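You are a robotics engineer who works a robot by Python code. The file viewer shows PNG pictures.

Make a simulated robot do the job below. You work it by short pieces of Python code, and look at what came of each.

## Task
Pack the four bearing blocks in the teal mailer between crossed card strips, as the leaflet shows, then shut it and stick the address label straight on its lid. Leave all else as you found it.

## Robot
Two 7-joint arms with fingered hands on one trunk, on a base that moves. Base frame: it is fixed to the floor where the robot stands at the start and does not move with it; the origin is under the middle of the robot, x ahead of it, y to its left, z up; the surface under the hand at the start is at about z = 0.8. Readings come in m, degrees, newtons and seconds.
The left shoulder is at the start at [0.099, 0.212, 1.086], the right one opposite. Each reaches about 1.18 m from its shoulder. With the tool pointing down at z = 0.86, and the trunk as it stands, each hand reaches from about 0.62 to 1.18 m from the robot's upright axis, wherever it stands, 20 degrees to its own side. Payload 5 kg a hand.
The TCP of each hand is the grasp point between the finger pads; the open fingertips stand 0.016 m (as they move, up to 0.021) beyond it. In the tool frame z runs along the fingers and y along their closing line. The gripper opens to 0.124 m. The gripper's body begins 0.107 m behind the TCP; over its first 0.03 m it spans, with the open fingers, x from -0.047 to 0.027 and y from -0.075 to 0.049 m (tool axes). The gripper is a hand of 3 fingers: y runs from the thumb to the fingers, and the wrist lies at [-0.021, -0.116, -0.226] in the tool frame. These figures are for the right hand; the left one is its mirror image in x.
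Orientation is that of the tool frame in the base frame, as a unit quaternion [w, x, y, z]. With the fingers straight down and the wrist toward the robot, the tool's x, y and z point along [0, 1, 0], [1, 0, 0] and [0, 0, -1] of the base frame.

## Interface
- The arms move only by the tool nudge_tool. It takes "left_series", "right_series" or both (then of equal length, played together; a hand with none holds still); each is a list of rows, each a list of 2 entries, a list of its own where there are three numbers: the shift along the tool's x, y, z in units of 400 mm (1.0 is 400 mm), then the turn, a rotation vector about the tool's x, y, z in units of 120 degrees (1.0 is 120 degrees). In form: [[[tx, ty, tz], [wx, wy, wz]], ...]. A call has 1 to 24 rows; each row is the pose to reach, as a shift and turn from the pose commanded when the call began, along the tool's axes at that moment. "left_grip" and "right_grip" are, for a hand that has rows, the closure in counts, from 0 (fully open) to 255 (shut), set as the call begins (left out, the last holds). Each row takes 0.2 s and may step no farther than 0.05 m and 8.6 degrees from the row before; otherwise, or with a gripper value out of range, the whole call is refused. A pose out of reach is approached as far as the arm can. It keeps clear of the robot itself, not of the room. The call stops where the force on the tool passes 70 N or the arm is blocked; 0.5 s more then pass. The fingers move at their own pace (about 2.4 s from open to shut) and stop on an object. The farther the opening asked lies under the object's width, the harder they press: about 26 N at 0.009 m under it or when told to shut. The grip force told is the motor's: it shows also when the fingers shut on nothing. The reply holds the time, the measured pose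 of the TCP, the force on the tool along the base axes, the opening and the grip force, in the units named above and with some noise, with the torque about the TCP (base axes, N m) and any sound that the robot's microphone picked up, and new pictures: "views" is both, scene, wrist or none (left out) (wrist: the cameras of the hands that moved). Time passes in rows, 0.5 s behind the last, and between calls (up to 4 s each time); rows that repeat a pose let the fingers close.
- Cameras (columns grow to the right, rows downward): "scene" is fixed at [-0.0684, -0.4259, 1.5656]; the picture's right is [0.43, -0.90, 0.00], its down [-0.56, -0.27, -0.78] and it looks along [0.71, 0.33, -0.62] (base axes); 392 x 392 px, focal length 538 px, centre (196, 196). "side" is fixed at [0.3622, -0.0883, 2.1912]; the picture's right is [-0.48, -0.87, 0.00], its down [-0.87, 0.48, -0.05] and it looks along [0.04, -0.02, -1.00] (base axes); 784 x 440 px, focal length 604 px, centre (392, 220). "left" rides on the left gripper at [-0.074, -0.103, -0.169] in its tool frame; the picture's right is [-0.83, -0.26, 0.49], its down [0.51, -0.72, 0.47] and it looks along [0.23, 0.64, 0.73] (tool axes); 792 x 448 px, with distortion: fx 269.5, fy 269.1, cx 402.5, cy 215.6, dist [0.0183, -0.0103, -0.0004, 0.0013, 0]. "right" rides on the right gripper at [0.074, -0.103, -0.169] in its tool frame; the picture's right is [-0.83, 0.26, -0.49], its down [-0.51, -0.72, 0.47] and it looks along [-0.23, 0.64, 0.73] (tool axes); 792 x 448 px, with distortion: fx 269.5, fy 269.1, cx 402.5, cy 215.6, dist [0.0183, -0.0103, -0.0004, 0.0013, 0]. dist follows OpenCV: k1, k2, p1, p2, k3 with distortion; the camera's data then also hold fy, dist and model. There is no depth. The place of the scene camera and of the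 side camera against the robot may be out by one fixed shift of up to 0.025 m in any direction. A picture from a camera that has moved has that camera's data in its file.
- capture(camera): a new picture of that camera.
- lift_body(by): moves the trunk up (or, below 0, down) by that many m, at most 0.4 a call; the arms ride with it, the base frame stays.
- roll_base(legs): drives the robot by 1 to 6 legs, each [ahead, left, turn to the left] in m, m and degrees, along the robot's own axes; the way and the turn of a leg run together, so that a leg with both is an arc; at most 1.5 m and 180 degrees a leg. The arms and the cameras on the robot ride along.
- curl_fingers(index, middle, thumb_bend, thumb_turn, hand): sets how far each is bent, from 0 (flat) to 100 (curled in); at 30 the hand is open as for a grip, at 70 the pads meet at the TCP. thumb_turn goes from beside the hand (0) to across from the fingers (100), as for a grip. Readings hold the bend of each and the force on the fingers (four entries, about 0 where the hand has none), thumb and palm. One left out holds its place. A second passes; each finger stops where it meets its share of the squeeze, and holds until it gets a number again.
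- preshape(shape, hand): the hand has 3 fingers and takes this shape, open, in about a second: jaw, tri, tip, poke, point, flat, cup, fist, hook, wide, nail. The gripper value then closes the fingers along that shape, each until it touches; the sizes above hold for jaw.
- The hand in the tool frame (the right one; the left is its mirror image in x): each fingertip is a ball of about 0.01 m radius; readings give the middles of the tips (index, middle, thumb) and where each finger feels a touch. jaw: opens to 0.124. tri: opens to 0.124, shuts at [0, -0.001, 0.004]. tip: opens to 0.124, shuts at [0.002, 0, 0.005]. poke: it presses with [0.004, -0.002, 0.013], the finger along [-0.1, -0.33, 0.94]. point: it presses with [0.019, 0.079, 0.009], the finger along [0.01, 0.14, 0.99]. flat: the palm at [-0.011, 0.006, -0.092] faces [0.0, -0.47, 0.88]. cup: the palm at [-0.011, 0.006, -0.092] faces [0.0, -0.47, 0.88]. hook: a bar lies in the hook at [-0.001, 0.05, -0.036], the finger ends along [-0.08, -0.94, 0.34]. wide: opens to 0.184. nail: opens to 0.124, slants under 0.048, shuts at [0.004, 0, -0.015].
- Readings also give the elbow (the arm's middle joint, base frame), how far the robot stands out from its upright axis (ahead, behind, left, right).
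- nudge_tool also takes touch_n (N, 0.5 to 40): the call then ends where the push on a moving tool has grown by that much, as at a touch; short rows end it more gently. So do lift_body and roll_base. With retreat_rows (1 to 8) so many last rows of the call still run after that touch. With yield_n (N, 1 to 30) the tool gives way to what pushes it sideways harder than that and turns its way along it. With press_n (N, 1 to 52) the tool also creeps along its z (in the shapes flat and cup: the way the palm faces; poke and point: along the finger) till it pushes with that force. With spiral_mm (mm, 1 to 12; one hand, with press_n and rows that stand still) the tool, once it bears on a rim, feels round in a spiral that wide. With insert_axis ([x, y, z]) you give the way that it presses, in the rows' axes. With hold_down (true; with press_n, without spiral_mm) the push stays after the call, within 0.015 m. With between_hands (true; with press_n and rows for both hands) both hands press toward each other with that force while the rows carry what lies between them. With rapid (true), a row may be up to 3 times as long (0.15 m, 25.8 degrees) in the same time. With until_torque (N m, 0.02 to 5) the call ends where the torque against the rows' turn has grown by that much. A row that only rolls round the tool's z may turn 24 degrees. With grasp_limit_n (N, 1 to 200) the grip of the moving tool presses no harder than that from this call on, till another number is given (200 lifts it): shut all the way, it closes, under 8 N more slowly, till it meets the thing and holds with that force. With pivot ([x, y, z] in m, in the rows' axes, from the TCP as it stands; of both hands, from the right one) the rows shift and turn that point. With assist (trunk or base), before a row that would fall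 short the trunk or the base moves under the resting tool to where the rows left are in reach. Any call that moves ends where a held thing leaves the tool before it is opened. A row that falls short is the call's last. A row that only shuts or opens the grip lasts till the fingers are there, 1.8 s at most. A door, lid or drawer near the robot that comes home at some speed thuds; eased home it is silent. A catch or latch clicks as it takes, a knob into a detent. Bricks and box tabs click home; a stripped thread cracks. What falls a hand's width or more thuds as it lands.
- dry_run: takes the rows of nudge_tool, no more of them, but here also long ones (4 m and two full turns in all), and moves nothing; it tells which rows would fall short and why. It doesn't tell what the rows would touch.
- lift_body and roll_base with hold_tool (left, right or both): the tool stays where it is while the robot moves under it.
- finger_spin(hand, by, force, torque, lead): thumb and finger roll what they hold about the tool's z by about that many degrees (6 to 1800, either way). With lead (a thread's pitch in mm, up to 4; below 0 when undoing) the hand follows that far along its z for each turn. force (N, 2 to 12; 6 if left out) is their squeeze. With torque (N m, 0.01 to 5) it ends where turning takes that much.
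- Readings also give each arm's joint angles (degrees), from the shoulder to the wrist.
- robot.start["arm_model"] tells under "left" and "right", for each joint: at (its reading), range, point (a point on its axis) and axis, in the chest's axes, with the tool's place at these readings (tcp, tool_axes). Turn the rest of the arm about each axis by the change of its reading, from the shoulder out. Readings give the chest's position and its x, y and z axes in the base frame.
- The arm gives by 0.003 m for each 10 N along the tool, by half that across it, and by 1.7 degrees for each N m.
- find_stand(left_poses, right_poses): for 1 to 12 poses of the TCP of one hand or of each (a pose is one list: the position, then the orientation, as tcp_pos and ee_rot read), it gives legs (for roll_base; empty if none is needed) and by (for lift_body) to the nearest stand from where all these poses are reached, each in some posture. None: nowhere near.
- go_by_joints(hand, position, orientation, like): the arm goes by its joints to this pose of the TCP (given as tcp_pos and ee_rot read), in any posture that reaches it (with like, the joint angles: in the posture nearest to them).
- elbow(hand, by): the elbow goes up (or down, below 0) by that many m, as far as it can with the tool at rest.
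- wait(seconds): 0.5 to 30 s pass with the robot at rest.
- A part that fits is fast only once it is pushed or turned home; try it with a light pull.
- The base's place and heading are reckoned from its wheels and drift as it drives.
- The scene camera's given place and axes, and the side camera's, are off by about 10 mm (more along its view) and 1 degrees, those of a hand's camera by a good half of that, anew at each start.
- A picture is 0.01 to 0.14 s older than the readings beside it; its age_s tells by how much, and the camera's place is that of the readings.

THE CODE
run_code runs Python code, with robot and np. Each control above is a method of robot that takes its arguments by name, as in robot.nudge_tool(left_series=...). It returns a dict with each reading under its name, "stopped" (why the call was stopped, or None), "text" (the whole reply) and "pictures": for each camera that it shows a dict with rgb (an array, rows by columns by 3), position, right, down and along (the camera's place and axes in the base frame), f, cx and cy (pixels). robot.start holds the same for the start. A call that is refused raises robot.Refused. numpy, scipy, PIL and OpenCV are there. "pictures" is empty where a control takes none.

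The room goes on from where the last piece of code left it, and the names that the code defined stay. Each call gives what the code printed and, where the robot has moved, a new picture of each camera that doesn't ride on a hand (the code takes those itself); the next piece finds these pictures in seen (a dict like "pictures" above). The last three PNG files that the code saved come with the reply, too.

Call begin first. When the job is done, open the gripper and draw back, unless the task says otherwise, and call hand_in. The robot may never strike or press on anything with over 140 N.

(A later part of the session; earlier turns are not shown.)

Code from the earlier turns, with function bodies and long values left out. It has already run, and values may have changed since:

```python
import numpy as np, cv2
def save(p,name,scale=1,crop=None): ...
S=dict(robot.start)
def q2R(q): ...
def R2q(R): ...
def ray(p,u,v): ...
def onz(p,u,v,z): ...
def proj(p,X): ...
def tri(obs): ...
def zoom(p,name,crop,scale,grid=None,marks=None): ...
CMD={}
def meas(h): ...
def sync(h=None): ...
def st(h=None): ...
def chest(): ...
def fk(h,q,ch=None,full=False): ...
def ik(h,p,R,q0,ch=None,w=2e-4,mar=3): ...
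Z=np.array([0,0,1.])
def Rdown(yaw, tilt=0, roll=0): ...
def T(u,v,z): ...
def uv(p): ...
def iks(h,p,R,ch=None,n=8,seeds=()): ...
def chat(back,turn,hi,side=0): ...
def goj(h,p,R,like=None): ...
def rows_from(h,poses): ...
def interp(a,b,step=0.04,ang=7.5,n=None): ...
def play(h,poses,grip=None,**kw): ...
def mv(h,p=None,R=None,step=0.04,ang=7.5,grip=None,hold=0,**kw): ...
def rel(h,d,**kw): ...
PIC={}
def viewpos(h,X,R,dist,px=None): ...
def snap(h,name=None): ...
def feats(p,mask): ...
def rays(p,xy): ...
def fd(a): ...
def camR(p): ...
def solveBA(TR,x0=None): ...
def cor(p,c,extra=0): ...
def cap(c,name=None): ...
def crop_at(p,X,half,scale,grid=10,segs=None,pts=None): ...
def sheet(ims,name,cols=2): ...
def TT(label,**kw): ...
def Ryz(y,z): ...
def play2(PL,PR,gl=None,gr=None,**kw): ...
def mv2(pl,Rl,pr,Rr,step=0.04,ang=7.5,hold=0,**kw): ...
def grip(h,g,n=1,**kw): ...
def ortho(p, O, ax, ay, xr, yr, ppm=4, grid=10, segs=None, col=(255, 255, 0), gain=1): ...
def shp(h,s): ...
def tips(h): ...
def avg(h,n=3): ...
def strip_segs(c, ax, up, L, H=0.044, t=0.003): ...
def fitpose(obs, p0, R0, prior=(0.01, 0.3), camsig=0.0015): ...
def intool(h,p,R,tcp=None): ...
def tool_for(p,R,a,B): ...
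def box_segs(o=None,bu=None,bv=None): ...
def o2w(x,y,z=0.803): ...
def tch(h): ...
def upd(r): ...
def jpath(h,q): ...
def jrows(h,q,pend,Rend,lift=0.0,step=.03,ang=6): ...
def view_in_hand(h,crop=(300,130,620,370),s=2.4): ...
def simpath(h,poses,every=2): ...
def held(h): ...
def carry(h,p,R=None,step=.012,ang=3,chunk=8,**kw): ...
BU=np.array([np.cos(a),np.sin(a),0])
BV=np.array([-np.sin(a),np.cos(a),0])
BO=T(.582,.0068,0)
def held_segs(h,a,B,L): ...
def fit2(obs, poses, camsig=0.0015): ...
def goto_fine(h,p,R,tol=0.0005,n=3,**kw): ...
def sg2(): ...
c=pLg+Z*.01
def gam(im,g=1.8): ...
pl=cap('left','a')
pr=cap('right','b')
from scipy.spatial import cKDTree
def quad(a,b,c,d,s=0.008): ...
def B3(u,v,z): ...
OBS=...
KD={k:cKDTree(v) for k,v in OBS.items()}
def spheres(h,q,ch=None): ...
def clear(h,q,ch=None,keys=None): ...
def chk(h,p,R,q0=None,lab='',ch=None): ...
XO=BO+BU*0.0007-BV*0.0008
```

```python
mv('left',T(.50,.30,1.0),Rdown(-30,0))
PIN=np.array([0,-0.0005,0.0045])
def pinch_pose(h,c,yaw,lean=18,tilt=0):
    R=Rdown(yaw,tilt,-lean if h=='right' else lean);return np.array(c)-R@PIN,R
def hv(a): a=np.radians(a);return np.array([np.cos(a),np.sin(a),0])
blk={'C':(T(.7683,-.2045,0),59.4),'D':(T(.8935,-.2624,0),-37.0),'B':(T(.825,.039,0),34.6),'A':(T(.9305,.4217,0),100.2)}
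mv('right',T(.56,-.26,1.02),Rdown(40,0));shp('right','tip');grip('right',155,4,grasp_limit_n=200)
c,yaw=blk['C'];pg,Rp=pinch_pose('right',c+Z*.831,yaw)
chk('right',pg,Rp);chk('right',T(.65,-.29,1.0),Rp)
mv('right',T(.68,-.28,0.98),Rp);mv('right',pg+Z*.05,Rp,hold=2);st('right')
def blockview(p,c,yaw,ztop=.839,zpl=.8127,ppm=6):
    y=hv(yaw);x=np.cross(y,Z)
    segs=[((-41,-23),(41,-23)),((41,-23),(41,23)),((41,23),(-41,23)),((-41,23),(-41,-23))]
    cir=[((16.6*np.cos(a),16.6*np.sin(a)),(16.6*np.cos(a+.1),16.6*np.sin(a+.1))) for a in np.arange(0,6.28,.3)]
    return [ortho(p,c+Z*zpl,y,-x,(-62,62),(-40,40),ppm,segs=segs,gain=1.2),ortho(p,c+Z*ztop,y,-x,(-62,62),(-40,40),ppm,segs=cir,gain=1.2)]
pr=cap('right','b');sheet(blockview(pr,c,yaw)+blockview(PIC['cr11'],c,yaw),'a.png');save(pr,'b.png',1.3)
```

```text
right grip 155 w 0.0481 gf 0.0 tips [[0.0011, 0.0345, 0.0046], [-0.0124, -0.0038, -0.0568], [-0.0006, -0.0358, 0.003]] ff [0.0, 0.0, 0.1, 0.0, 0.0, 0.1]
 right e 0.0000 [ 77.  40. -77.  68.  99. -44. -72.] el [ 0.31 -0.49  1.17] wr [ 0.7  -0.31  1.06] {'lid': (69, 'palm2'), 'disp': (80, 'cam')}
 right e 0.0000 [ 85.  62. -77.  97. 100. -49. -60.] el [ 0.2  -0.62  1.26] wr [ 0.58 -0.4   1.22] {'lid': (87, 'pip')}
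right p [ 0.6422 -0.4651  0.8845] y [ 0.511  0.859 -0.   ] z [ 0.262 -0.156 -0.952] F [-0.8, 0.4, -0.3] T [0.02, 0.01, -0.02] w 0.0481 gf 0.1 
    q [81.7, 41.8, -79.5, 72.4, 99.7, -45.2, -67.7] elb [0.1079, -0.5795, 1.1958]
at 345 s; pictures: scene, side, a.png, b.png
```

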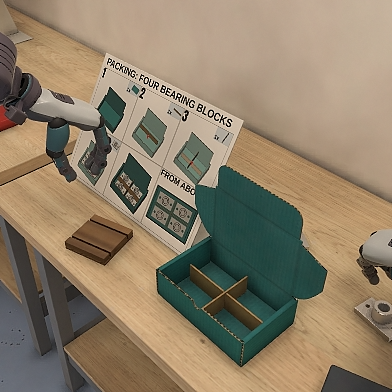

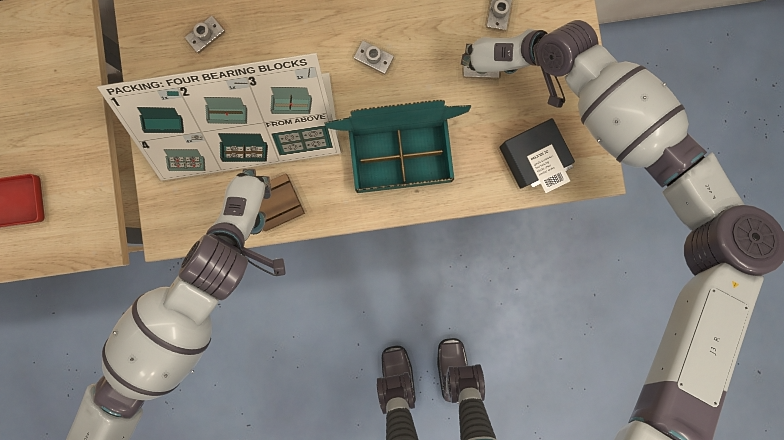

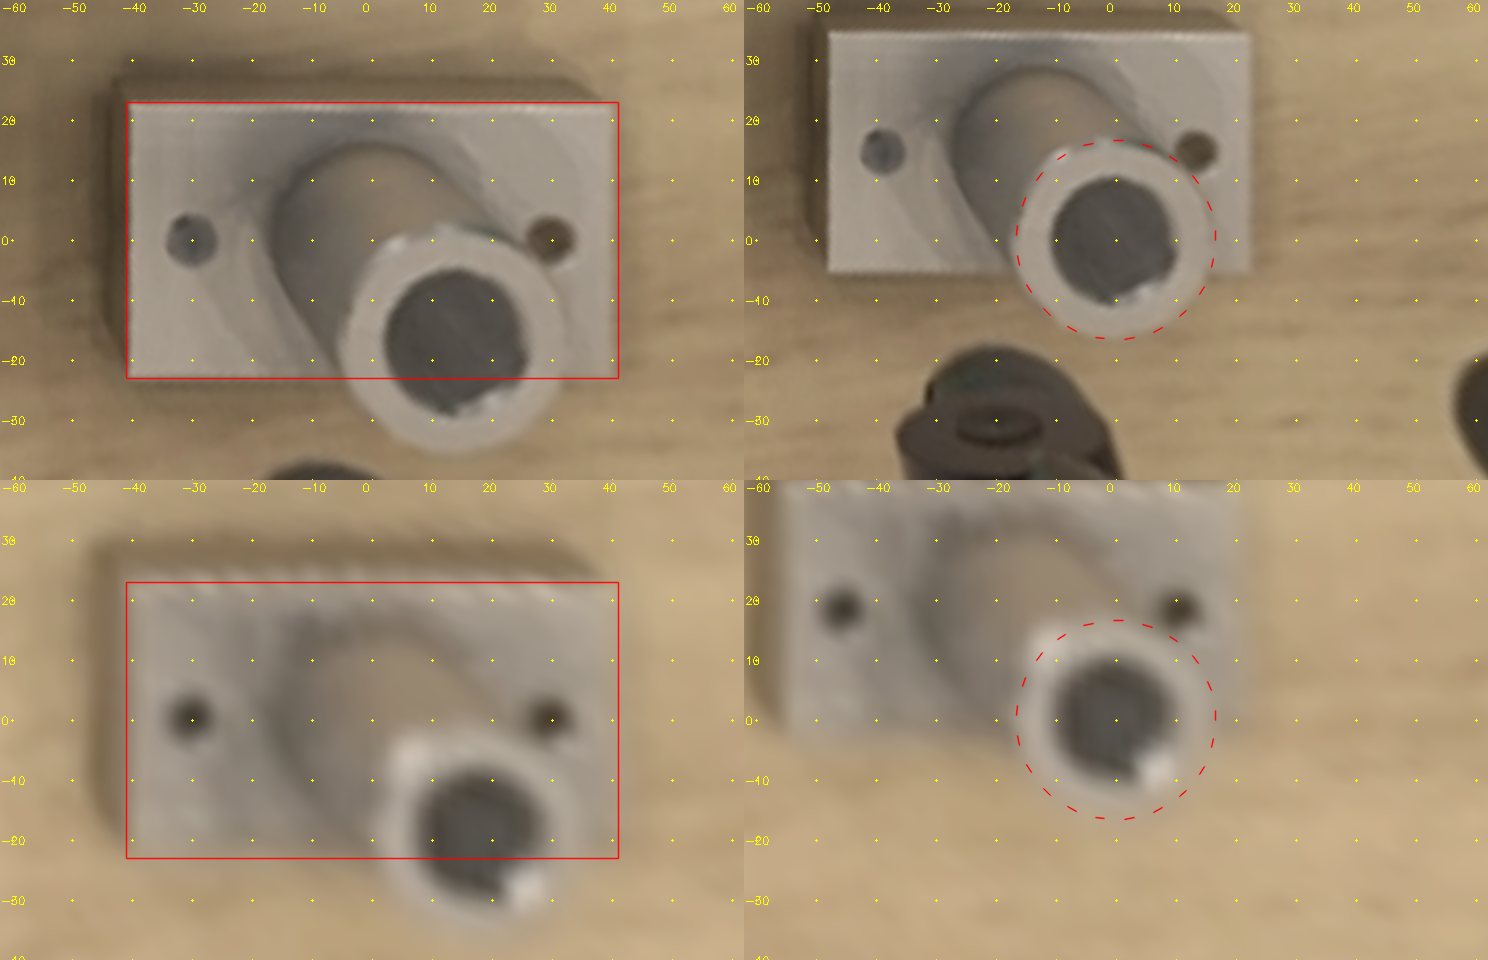

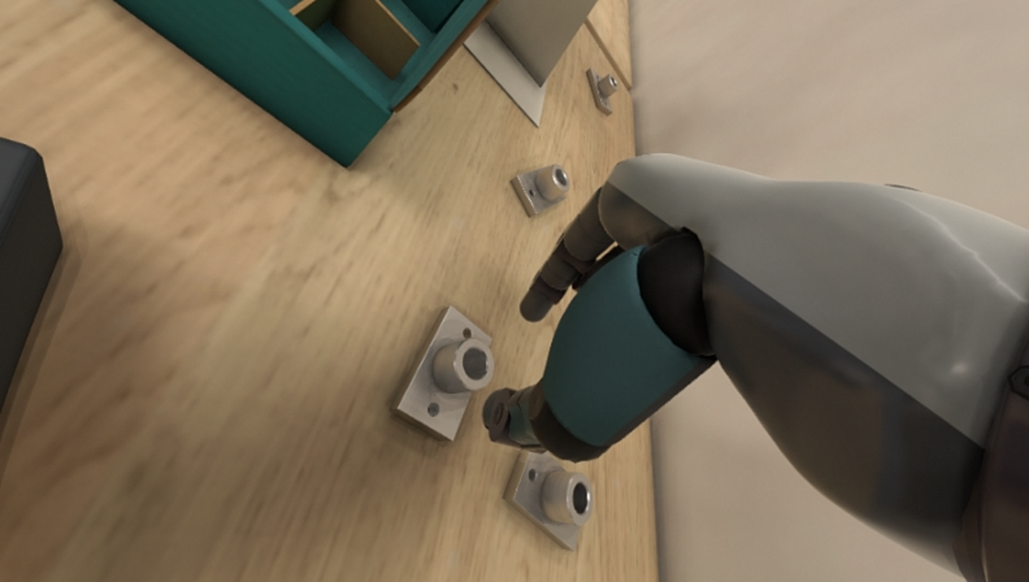

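```python
mv('right',pg,Rp,step=.008,hold=2,touch_n=3);print((meas('right')[0]-pg)*1000)
grip('right',255,8,grasp_limit_n=22);tch('right')
ims=[view_in_hand('right',(270,170,520,380),3)]
ok=carry('right',pg+Z*0.015,step=.003);upd(robot.wait(seconds=4));tch('right');ims.append(view_in_hand('right',(270,170,520,380),3))
sheet(ims,'a.png');print(S['right_fingertips'])
```

```text
[-1.7412 -0.9869 -1.0798]
right grip 255 w 0.0276 gf 16.0 tips [[0.002, 0.0226, 0.0048], [-0.0134, -0.0029, -0.0704], [0.0, -0.0259, 0.0031]] ff [13.3, 0.0, 0.0, 0.0, 13.6, 0.0]
right p [ 0.766  -0.2052  0.8344] F [0.5, -0.5, 0.9] ff [13.3, 0.0, 0.0, 0.0, 13.6, 0.0] w 0.0276 touch [[0.0, 0.0151, 0.0067], None, [-0.0005, -0.0194, 0.0034]] mean [0.02, 0.11, 0.15]
right p [ 0.7665 -0.2045  0.8481] F [0.0, -0.1, -1.0] ff [20.1, 0.1, 0.0, 0.0, 19.6, 0.1] w 0.0271 touch [[0.0008, 0.0158, 0.0048], None, [-0.0006, -0.017, 0.0041]] mean [0.08, -0.16, -1.56]
[[0.002, 0.0226, 0.0048], [-0.0134, -0.0029, -0.0704], [0.0013, -0.0255, 0.0024]]
at 356 s; pictures: scene, side, a.png
```

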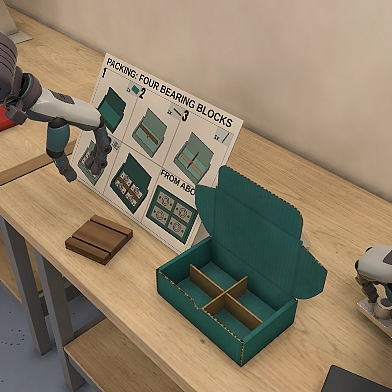

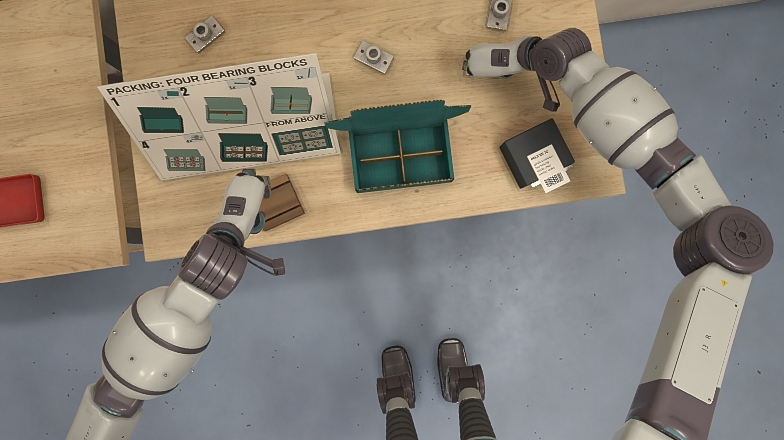

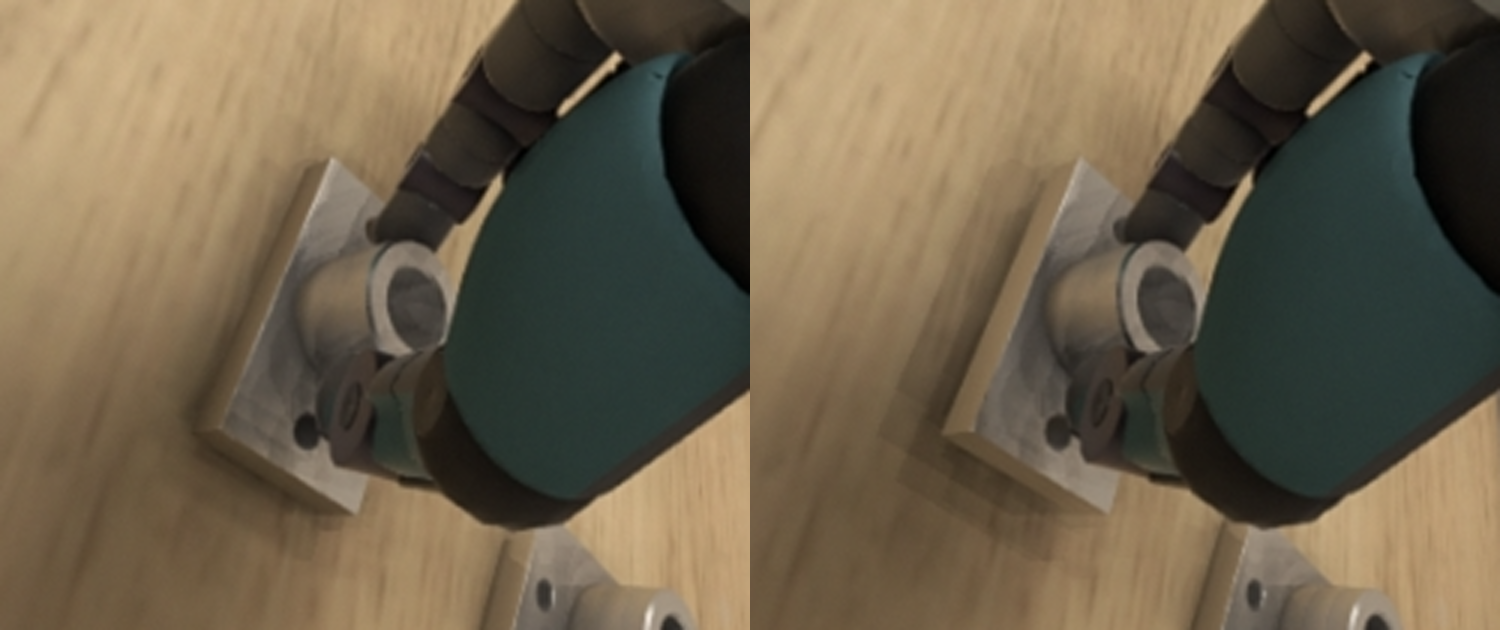

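```python
def blk_segs(p,R):
    # p: middle of the plate's top face; R: y along the long side, z down
    c=[p+R@np.array([a,b,0]) for a,b in[(-.023,-.041),(-.023,.041),(.023,.041),(.023,-.041)]]
    s=[(c[i],c[(i+1)%4]) for i in range(4)]
    s+=[(p+R@np.array([.0166*np.cos(a),.0166*np.sin(a),-.0265]),p+R@np.array([.0166*np.cos(a+.2),.0166*np.sin(a+.2),-.0265])) for a in np.arange(0,6.28,.5)]
    return s
pm=pg+np.array([-0.0012,0,-0.001]);kA,kB=Rp.T@(c+Z*.8127-pm),Rp.T@Rdown(yaw)
def held_blk(h): p,R=meas(h);return p+R@kA,R@kB
RK_=Rdown(68.2)
def cell(su,sv): return XO+BU*.027*su+BV*.0475*sv
tgt=cell(1,1)+Z*(.806+.0125);pt,Rt=tool_for(tgt,RK_,kA,kB)
ok=carry('right',T(.74,-.24,.96),step=.015) and carry('right',T(.57,-.24,.96),Rt,step=.015) and carry('right',T(.575,.04,.94),Rt,step=.015) and carry('right',pt+Z*.068,Rt,step=.008)
play('right',[CMD['right']]*2);tch('right');st('right');print(clear('right',S['right_joint angles']))
pl=cap('left','a');pr=cap('right','b')
def cross_segs(): return strip_segs(XO+Z*.847,hv(68.1),Z,.183,.041)+strip_segs(XO+Z*.806,hv(-21.9),-Z,.115,.041)
sg=blk_segs(*held_blk('right'))+box_segs()+cross_segs()
sheet([gam(crop_at(pr,tgt+Z*.04,(125,100),3,0,segs=sg),1.4),gam(crop_at(pl,tgt+Z*.04,(94,75),4,0,segs=sg)[:600,:750],1.4)],'a.png')
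```

```text
right p [0.6078 0.0525 0.9068] F [0.5, 0.1, -1.8] ff [18.8, 0.0, 0.0, 0.0, 18.4, 0.1] w 0.0269 touch [[0.0009, 0.0159, 0.005], None, [-0.0011, -0.0182, 0.004]] mean [0.25, -0.09, -2.03]
right p [ 0.5862 -0.1688  0.9068] y [0.377 0.926 0.004] z [ 0.286 -0.112 -0.952] F [0.5, 0.1, -1.8] T [-0.02, 0.02, -0.01] w 0.0269 gf 21.7 
    q [82.7, 34.1, -85.8, 98.8, 71.5, -43.8, -30.2] elb [0.1573, -0.5406, 1.1806]
{'lid': (25, 'pip'), 'leaf': (69, 'pip'), 'wall': (458, 'pip'), 'disp': (186, 'fore19')}
at 369 s; pictures: scene, side, a.png
```

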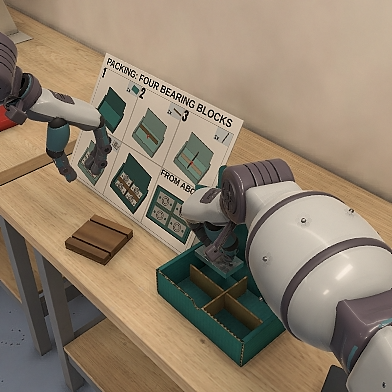

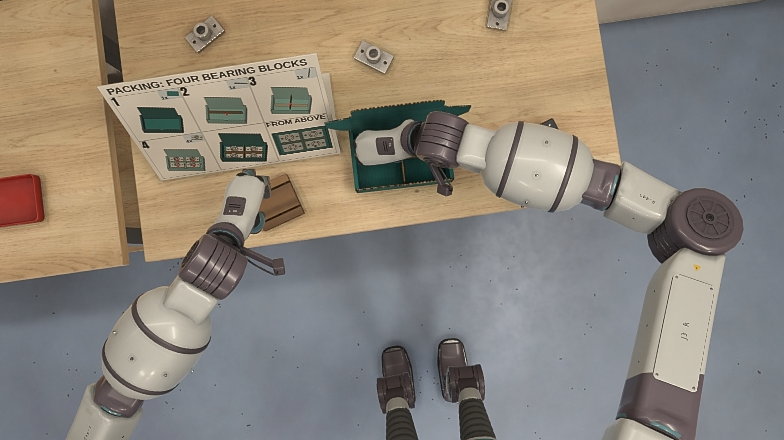

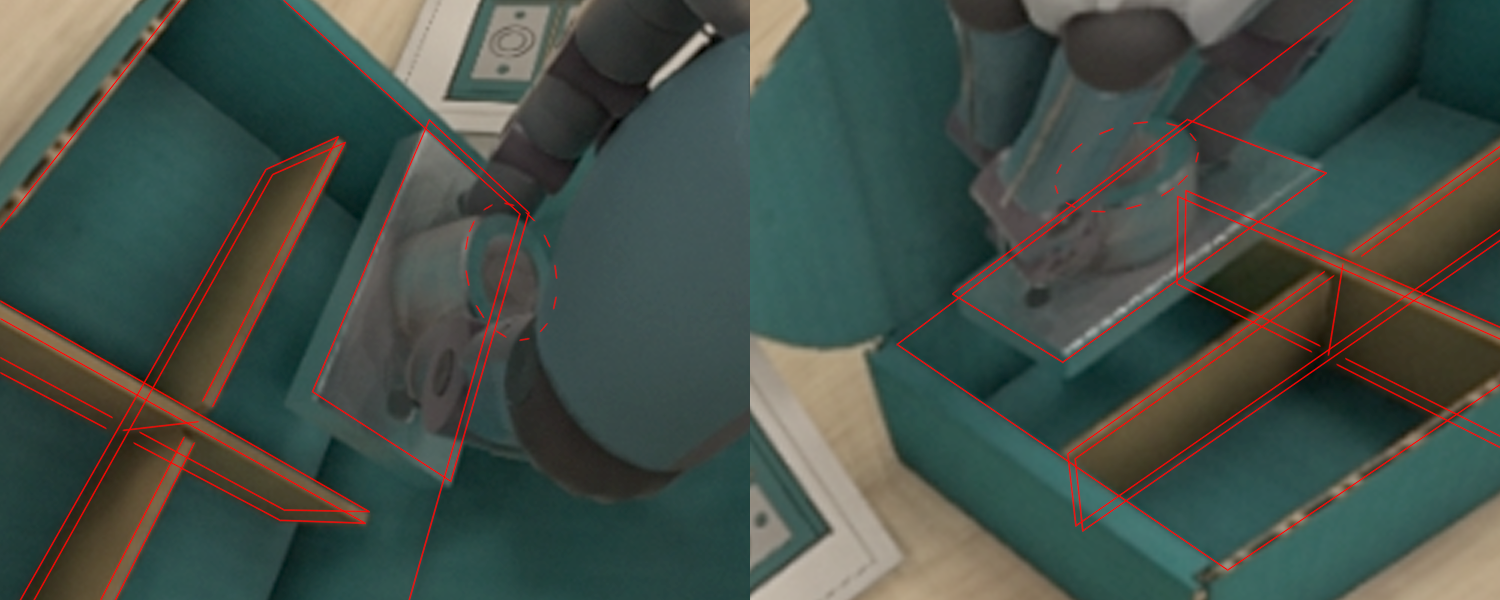

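```python
kA=kA+np.array([0,-0.0017,0])
def cell(su,sv): return XO+BU*.027*su+BV*.0462*sv
tgt=cell(1,1)+Z*(.806+.0125);pt,Rt=tool_for(tgt,RK_,kA,kB);pt=pt+BV*0.001
ok=carry('right',pt+Z*.045,Rt,step=.005,touch_n=2.5)
ok=ok and carry('right',pt+Z*.02,Rt,step=.003,touch_n=2.5);play('right',[CMD['right']]*2);tch('right')
pl=cap('left','a');pr=cap('right','b');a=[gam(crop_at(pr,tgt+Z*.02,(125,100),3,0),1.4),gam(crop_at(pl,tgt+Z*.03,(94,75),4,0)[:600,:750],1.4)]
if ok: r=mv('right',pt-Z*.005,Rt,step=.002,touch_n=3);play('right',[CMD['right']]*3);tch('right');print(uv(pt))
pl=cap('left','a');pr=cap('right','b');sheet(a+[gam(crop_at(pr,tgt+Z*.02,(125,100),3,0),1.4),gam(crop_at(pl,tgt+Z*.03,(94,75),4,0)[:600,:750],1.4)],'a.png')
```

```text
right p [0.6094 0.0555 0.8597] F [0.0, -0.5, -2.5] ff [18.6, 0.0, 0.0, 0.0, 18.4, 0.0] w 0.0272 touch [[0.0012, 0.0165, 0.0047], None, [-0.0009, -0.0186, 0.0039]] mean [0.16, -0.17, -1.64]
!! right stopped: stopped in row 13 (right hand): the force on the tool changed by as much as was asked; the commanded pose now lies on the row's line, as far along as the tool got err 0.0028 0.5
right p [0.6081 0.0546 0.8378] F [0.3, -0.5, 0.3] ff [19.2, 0.0, 0.0, 0.0, 19.0, 0.0] w 0.0273 touch [[0.0011, 0.0146, 0.0054], None, [-0.0004, -0.0178, 0.0035]] mean [0.31, -0.02, 0.39]
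[0.6078 0.0545 0.8401]
at 377 s; pictures: scene, side, a.png
```

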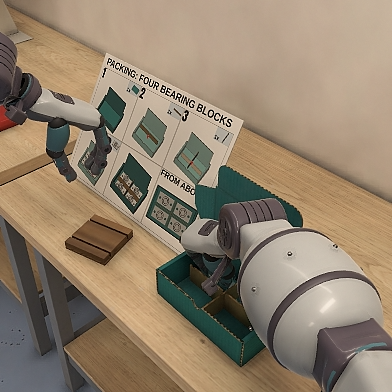

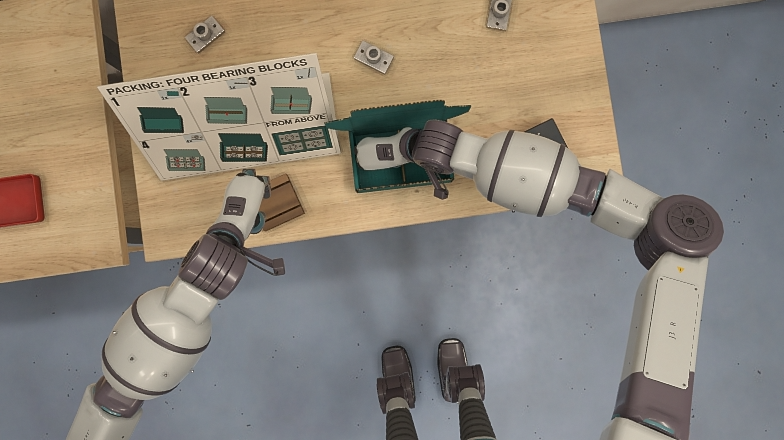

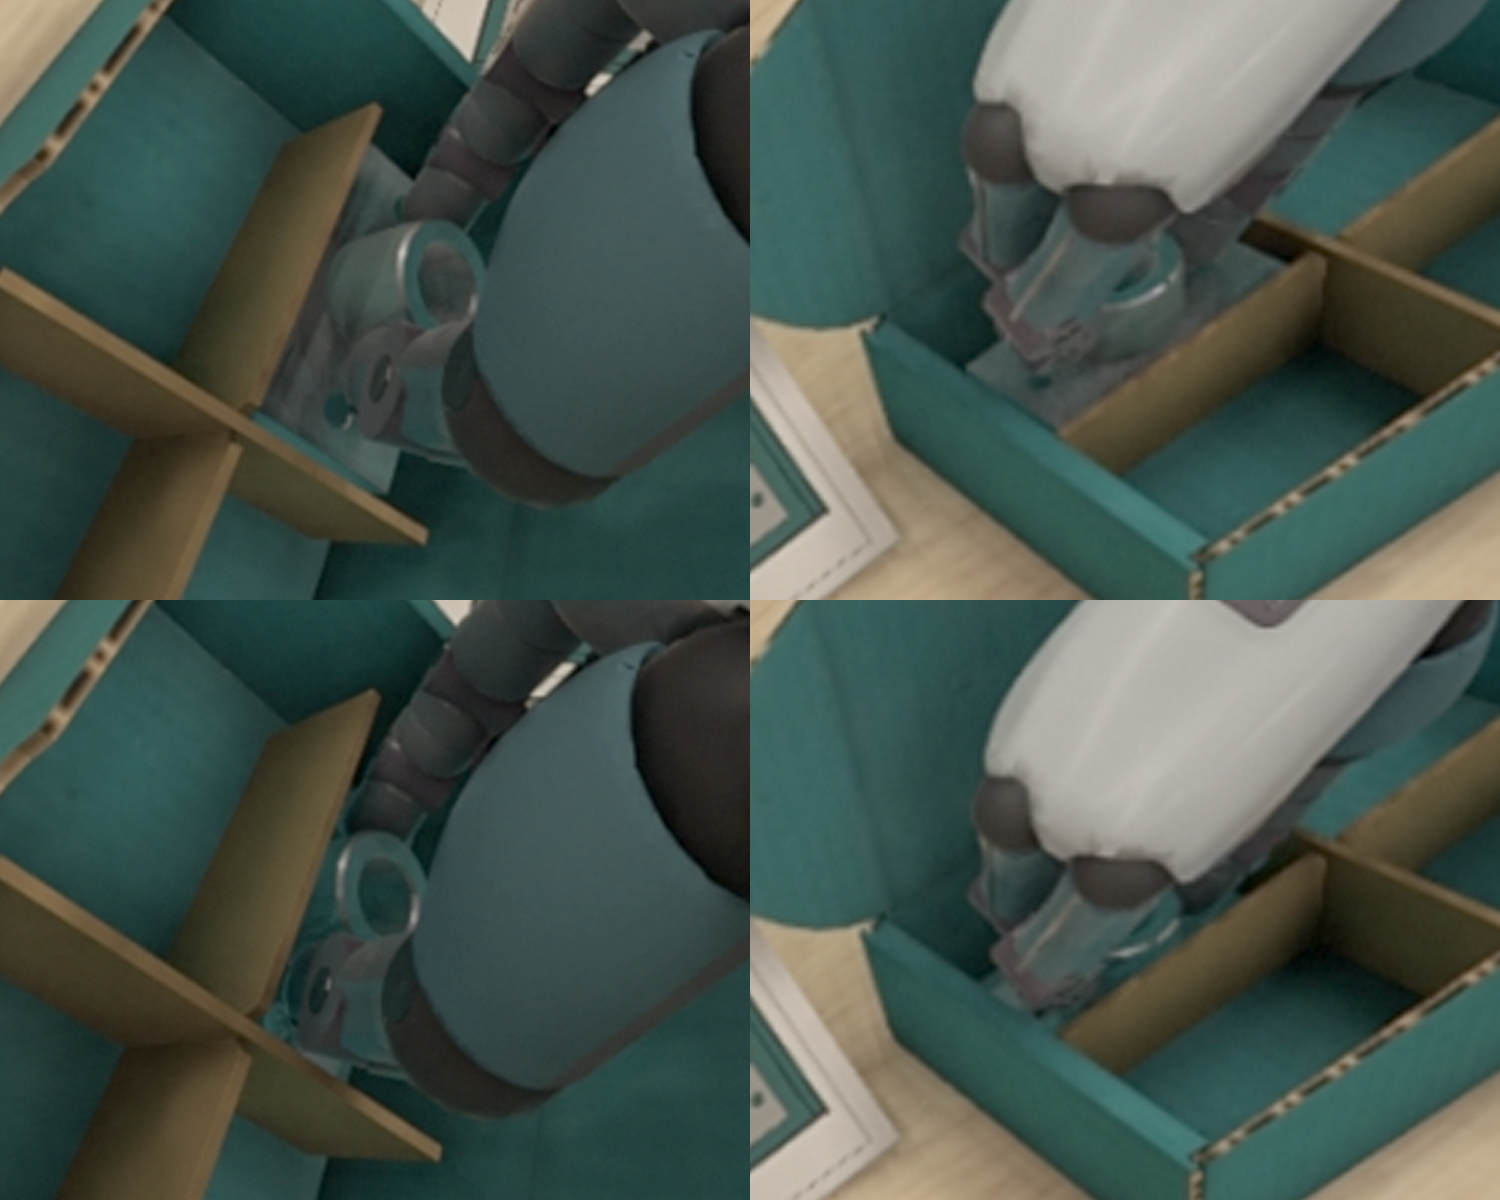

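```python
def release_blk(h):
    grip(h,183,4);tch(h)
    r=rel(h,Z*0.035,step=.005,touch_n=3);rel(h,Z*0.05-BU*0.02,step=.02)
release_blk('right')
mv('right',T(.56,-.24,.98),grip=155);play('right',[CMD['right']]*1)
pl=cap('left','a');ps=cap('side','c')
a=[ortho(PIC[n],BO+Z*.8165,-BV,BU,(-120,120),(-80,80),3.1,gain=1.5) for n in 'ac']
c,yaw=blk['D'];pg,Rp=pinch_pose('right',c+Z*.831,yaw)
q=chk('right',pg,Rp,[72,39,-67,73,42,-52,40]);simpath('right',interp(CMD['right'],(T(.66,-.32,1.0),Rdown(10,0,-18)),.04,10)+interp((T(.66,-.32,1.0),Rdown(10,0,-18)),(pg+Z*.08,Rp),.04,10),3)
sheet(a,'a.png')
```

```text
right grip 183 w 0.0347 gf 0.0 tips [[0.0006, 0.0268, 0.0048], [-0.0117, -0.0048, -0.0589], [-0.0005, -0.0293, 0.0028]] ff [0.0, 0.0, 0.0, 0.0, 0.1, 0.0]
right p [0.6082 0.0545 0.8379] F [-0.6, -0.2, 0.1] ff [0.0, 0.0, 0.0, 0.0, 0.1, 0.0] w 0.0347 touch None mean [0.14, 0.21, 0.05]
 right e 0.0000 [ 82.  17. -75.  41.  29. -62.  47.] el [ 0.39 -0.32  1.16] wr [ 0.8  -0.18  1.06] {'lid': (62, 'fore14')}
0 e 0.0002 [ 83.  67. -80. 110.  91. -44. -48.] tcp [ 0.58 -0.25  0.98] wr [ 0.51 -0.36  1.2 ] el [ 0.17 -0.64  1.26]
3 e 0.0003 [ 83.  66. -78. 110.  64. -46.  -6.] tcp [ 0.63 -0.29  0.99] wr [ 0.51 -0.35  1.21] el [ 0.17 -0.63  1.26]
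6 e 0.0001 [ 83.  58. -76. 102.  47. -59.  23.] tcp [ 0.69 -0.31  0.99] wr [ 0.57 -0.31  1.21] el [ 0.23 -0.59  1.24]
9 e 0.0001 [ 84.  42. -76.  83.  37. -67.  38.] tcp [ 0.79 -0.29  0.95] wr [ 0.67 -0.25  1.17] el [ 0.31 -0.5   1.21]
12 e 0.0002 [ 86.  22. -76.  50.  33. -69.  47.] tcp [ 0.89 -0.26  0.92] wr [ 0.8  -0.18  1.14] el [ 0.39 -0.35  1.2 ]
at 385 s; pictures: scene, side, a.png
```

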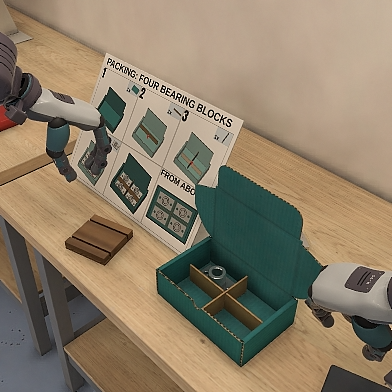

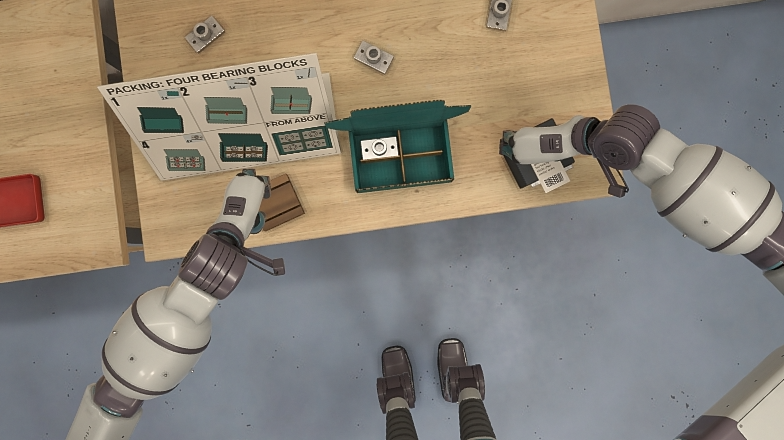

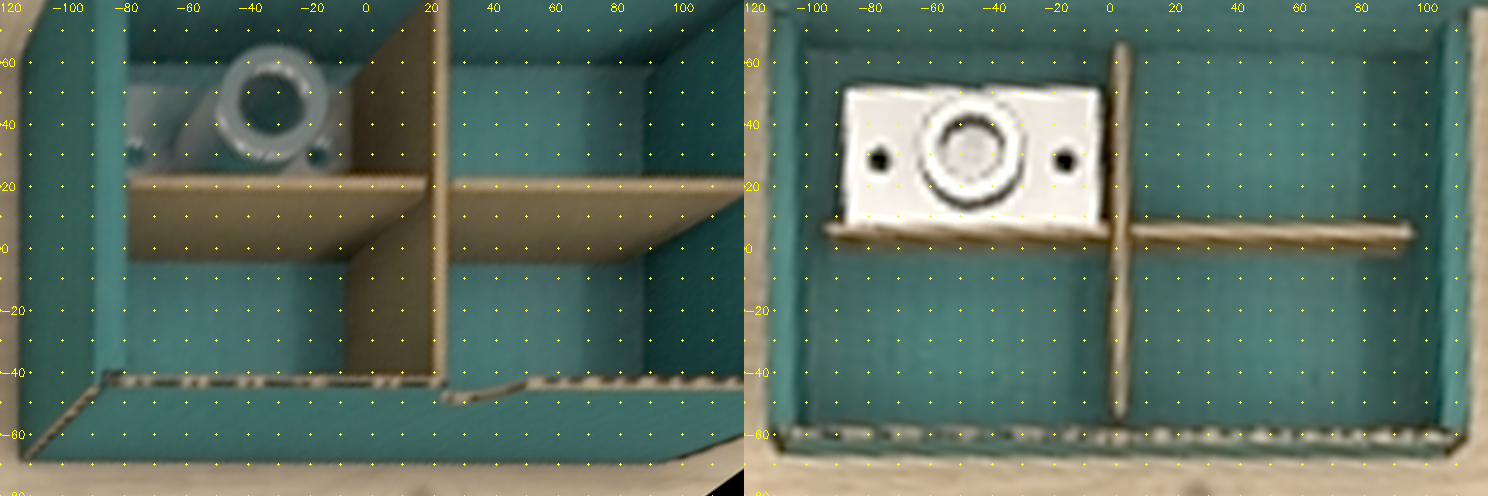

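```python
def smv(h,p,R=None,step=.03,ang=6,chunk=4,mind=15,hold=0,need=False,keys=None,**kw):
    ps=interp(CMD[h],(np.array(p,float),CMD[h][1] if R is None else R),step,ang);worst=(999,)
    for i in range(0,len(ps),chunk):
        q=np.array(S[h+'_joint angles'])
        for pp,RR in ps[i:i+chunk]:
            q,e=ik(h,pp,RR,q,w=1e-3);cl=clear(h,q,keys=keys);k=min(cl,key=lambda k:cl[k][0]);worst=min(worst,cl[k]+(k,))
            if cl[k][0]<mind or e>0.01: print('smv refuses at',i,'of',len(ps),k,cl[k],'e',e,q.round(0));return False
        last=i+chunk>=len(ps)
        r=play(h,ps[i:i+chunk]+([ps[-1]]*hold if last else []),**kw)
        if r['stopped'] or np.linalg.norm(CMD[h][0]-ps[i:i+chunk][-1][0])>1e-6 or (need and not held(h)): print('smv ended at',i);tch(h);return False
    print('smv ok, worst',worst,'q',np.round(S[h+'_joint angles']),'el',uv(S[h+'_elbow']).round(2));return True
ok=smv('right',T(.66,-.32,1.0),Rdown(10,0,-18)) and smv('right',pg+Z*.05,Rp,hold=2)
pr=cap('right','b');sheet(blockview(pr,c,yaw),'a.png')
```

```text
smv ok, worst (71, 'pip', 'lid') q [ 85.  62. -78. 107.  51. -55.  17.] el [ 0.2  -0.61  1.26]
smv ok, worst (65, 'cam', 'lid') q [ 85.  20. -78.  47.  33. -66.  48.] el [ 0.39 -0.34  1.19]
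at 393 s; pictures: scene, side, a.png
```

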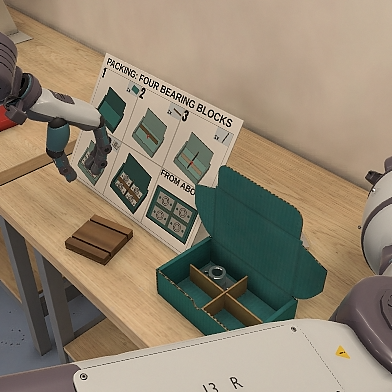

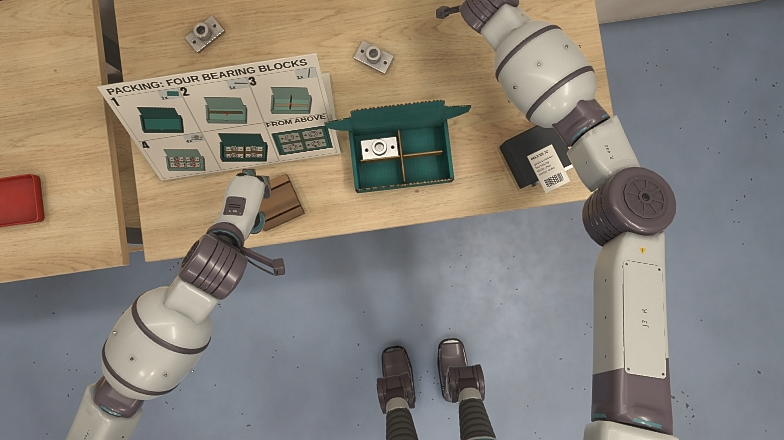

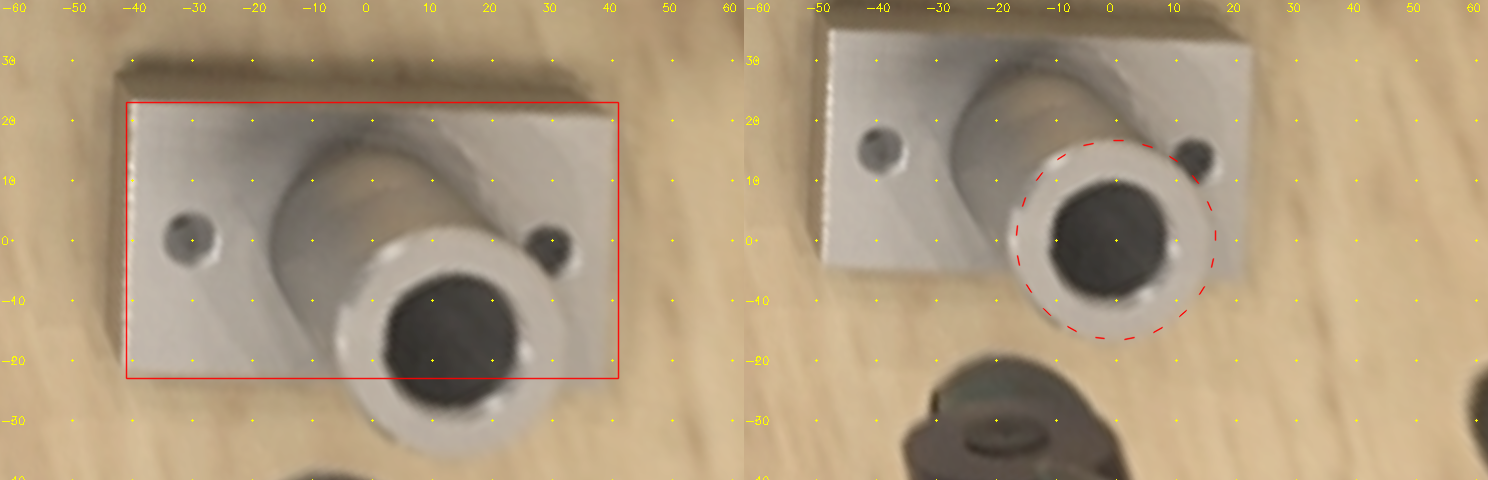

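```python
def adj(c,yaw,dx,dy,da): return c+hv(yaw)*dx/1000+hv(yaw+90)*dy/1000,yaw+da
def pick_blk(h,c,yaw,lean=18,tilt=0,zp=.831):
    global kA,kB
    pg,Rp=pinch_pose(h,c+Z*zp,yaw,lean,tilt)
    off=meas(h)[0]-CMD[h][0];print('off',off*1000)
    mv(h,pg+Z*.025-off*.6,Rp,step=.012);r=mv(h,pg-off*.6,Rp,step=.006,hold=2,touch_n=3);print((meas(h)[0]-pg)*1000)
    if r['stopped']: return False
    grip(h,255,10,grasp_limit_n=22);tch(h)
    ft=np.array(S[h+'_fingertips']);mid=(ft[0]+ft[2])/2
    kB=Rp.T@Rdown(yaw);kA=np.array([0,mid[1],0.0045])+Rp.T@(Z*(.8127-zp))
    ok=carry(h,CMD[h][0]+Z*0.015,step=.003);play(h,[CMD[h]]*3);tch(h);return ok
c,yaw=adj(c,yaw,-.5,-.7,-1.8)
ok=pick_blk('right',c,yaw)
tgt=cell(-1,1)+Z*(.804+.0125);pt,Rt=tool_for(tgt,RK_,kA,kB)
ok=ok and smv('right',CMD['right'][0]+Z*.08,step=.015,need=True) and smv('right',T(.66,-.30,.98),Rdown(15,0,-18),step=.018,ang=4,need=True) and smv('right',T(.56,-.22,.96),Rt,step=.018,ang=4,need=True) and smv('right',T(.55,.04,.94),step=.018,need=True) and carry('right',pt+Z*.068,Rt,step=.008)
play('right',[CMD['right']]*2);tch('right');print(uv(pt))
pl=cap('left','a');pr=cap('right','b')
sg=blk_segs(*held_blk('right'))+box_segs()+cross_segs()
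sheet([gam(crop_at(pr,tgt+Z*.04,(125,100),3,0,segs=sg),1.4),gam(crop_at(pl,tgt+Z*.04,(94,75),4,0,segs=sg)[:600,:750],1.4)],'a.png')
```

```text
off [-1.5545  1.8636  0.2202]
[ 1.3412 -1.839   0.3202]
right grip 255 w 0.0264 gf 22.1 tips [[0.0026, 0.0211, 0.0047], [-0.0117, -0.0015, -0.0708], [0.0, -0.027, 0.0029]] ff [19.1, 0.0, 0.0, 0.0, 20.2, 0.0]
right p [ 0.8957 -0.2632  0.8354] F [-0.5, 0.0, 0.2] ff [19.1, 0.0, 0.0, 0.0, 20.2, 0.0] w 0.0264 touch [[0.0011, 0.015, 0.0056], None, [-0.0004, -0.0178, 0.0029]] mean [0.14, -0.14, 0.13]
right p [ 0.8959 -0.2631  0.8511] F [-1.0, -0.8, -1.6] ff [20.0, 0.0, 0.0, 0.1, 20.4, 0.0] w 0.0258 touch [[0.0009, 0.0153, 0.0059], None, [0.0006, -0.0182, 0.0032]] mean [-0.36, 0.01, -1.8]
smv ok, worst (84, 'fore14', 'lid') q [ 87.  21. -76.  50.  33. -71.  48.] el [ 0.4  -0.35  1.21]
smv ok, worst (65, 'cam', 'lid') q [ 83.  61. -79. 106.  52. -52.  12.] el [ 0.2  -0.61  1.25]
smv ok, worst (49, 'pip', 'lid') q [ 83.  64. -82. 110.  96. -45. -58.] el [ 0.18 -0.63  1.26]
smv ok, worst (72, 'pip', 'lid') q [ 84.  39. -86. 110.  67. -46. -22.] el [ 0.33 -0.48  1.2 ]
right p [0.5526 0.0563 0.9057] F [-1.0, 0.7, -1.0] ff [19.5, 0.1, 0.0, 0.1, 20.0, 0.1] w 0.026 touch [[0.0009, 0.0146, 0.0061], None, [-0.0005, -0.0188, 0.0048]] mean [0.09, 0.02, -1.82]
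[0.5548 0.0554 0.8391]
at 421 s; pictures: scene, side, a.png
```

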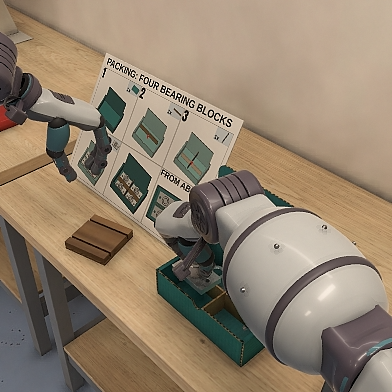

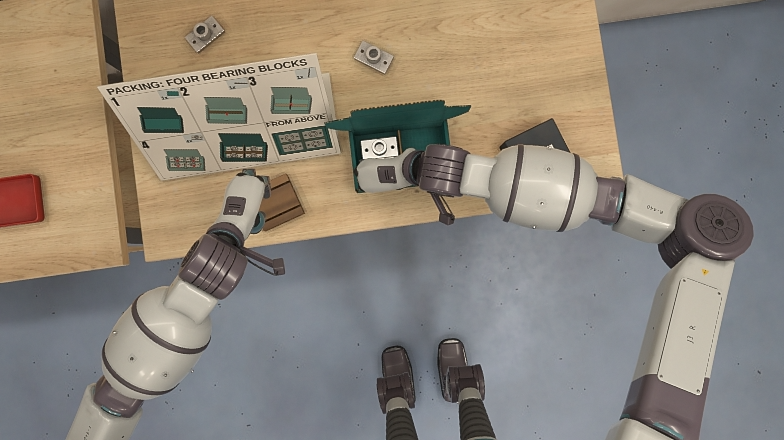

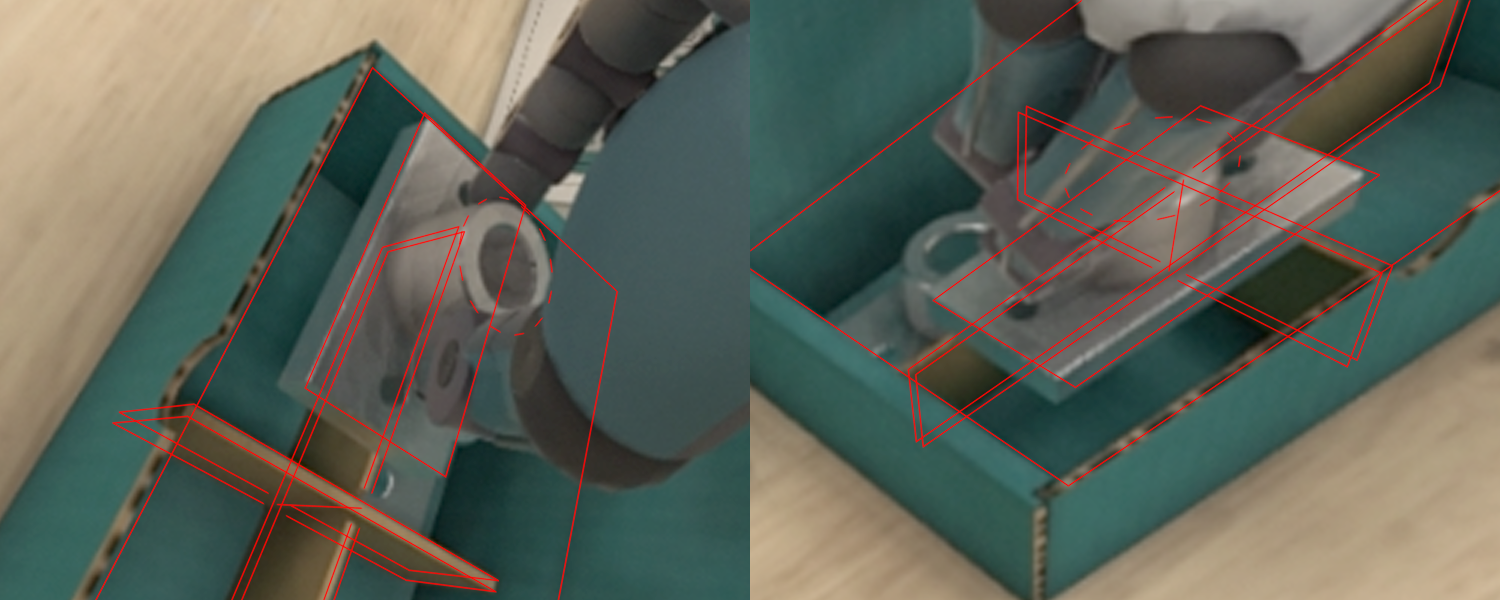

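```python
def lower_blk(h,pt,Rt,tgt,other):
    ok=carry(h,pt+Z*.045,Rt,step=.005,touch_n=2.5)
    ok=ok and carry(h,pt+Z*.02,Rt,step=.003,touch_n=2.5);play(h,[CMD[h]]*2);tch(h)
    V_=lambda:[gam(crop_at(cap(h),tgt+Z*.02,(125,100),3,0),1.4),gam(crop_at(cap(other),tgt+Z*.03,(94,75),4,0)[:600,:750],1.4)]
    a=V_()
    if ok: r=mv(h,pt-Z*.006,Rt,step=.002,touch_n=3);play(h,[CMD[h]]*3);tch(h);print('planned',uv(pt))
    sheet(a+V_(),'a.png');return ok
ok=lower_blk('right',pt,Rt,tgt,'left')
```

```text
right p [0.555  0.0548 0.8578] F [-0.6, 0.5, -0.5] ff [19.4, 0.1, 0.0, 0.0, 19.8, 0.0] w 0.026 touch [[0.0019, 0.0147, 0.0057], None, [0.0, -0.0188, 0.0047]] mean [0.38, 0.14, -1.56]
!! right stopped: stopped in row 13 (right hand): the force on the tool changed by as much as was asked; the commanded pose now lies on the row's line, as far along as the tool got err 0.0075 0.3
right p [0.5544 0.0542 0.8402] F [-0.2, 0.0, -0.7] ff [20.0, 0.0, 0.1, 0.0, 20.5, 0.0] w 0.0262 touch [[0.0013, 0.0153, 0.0069], None, [0.0002, -0.0192, 0.0041]] mean [-0.46, -0.16, -0.41]
planned [0.5548 0.0554 0.8391]
at 429 s; pictures: scene, side, a.png
```

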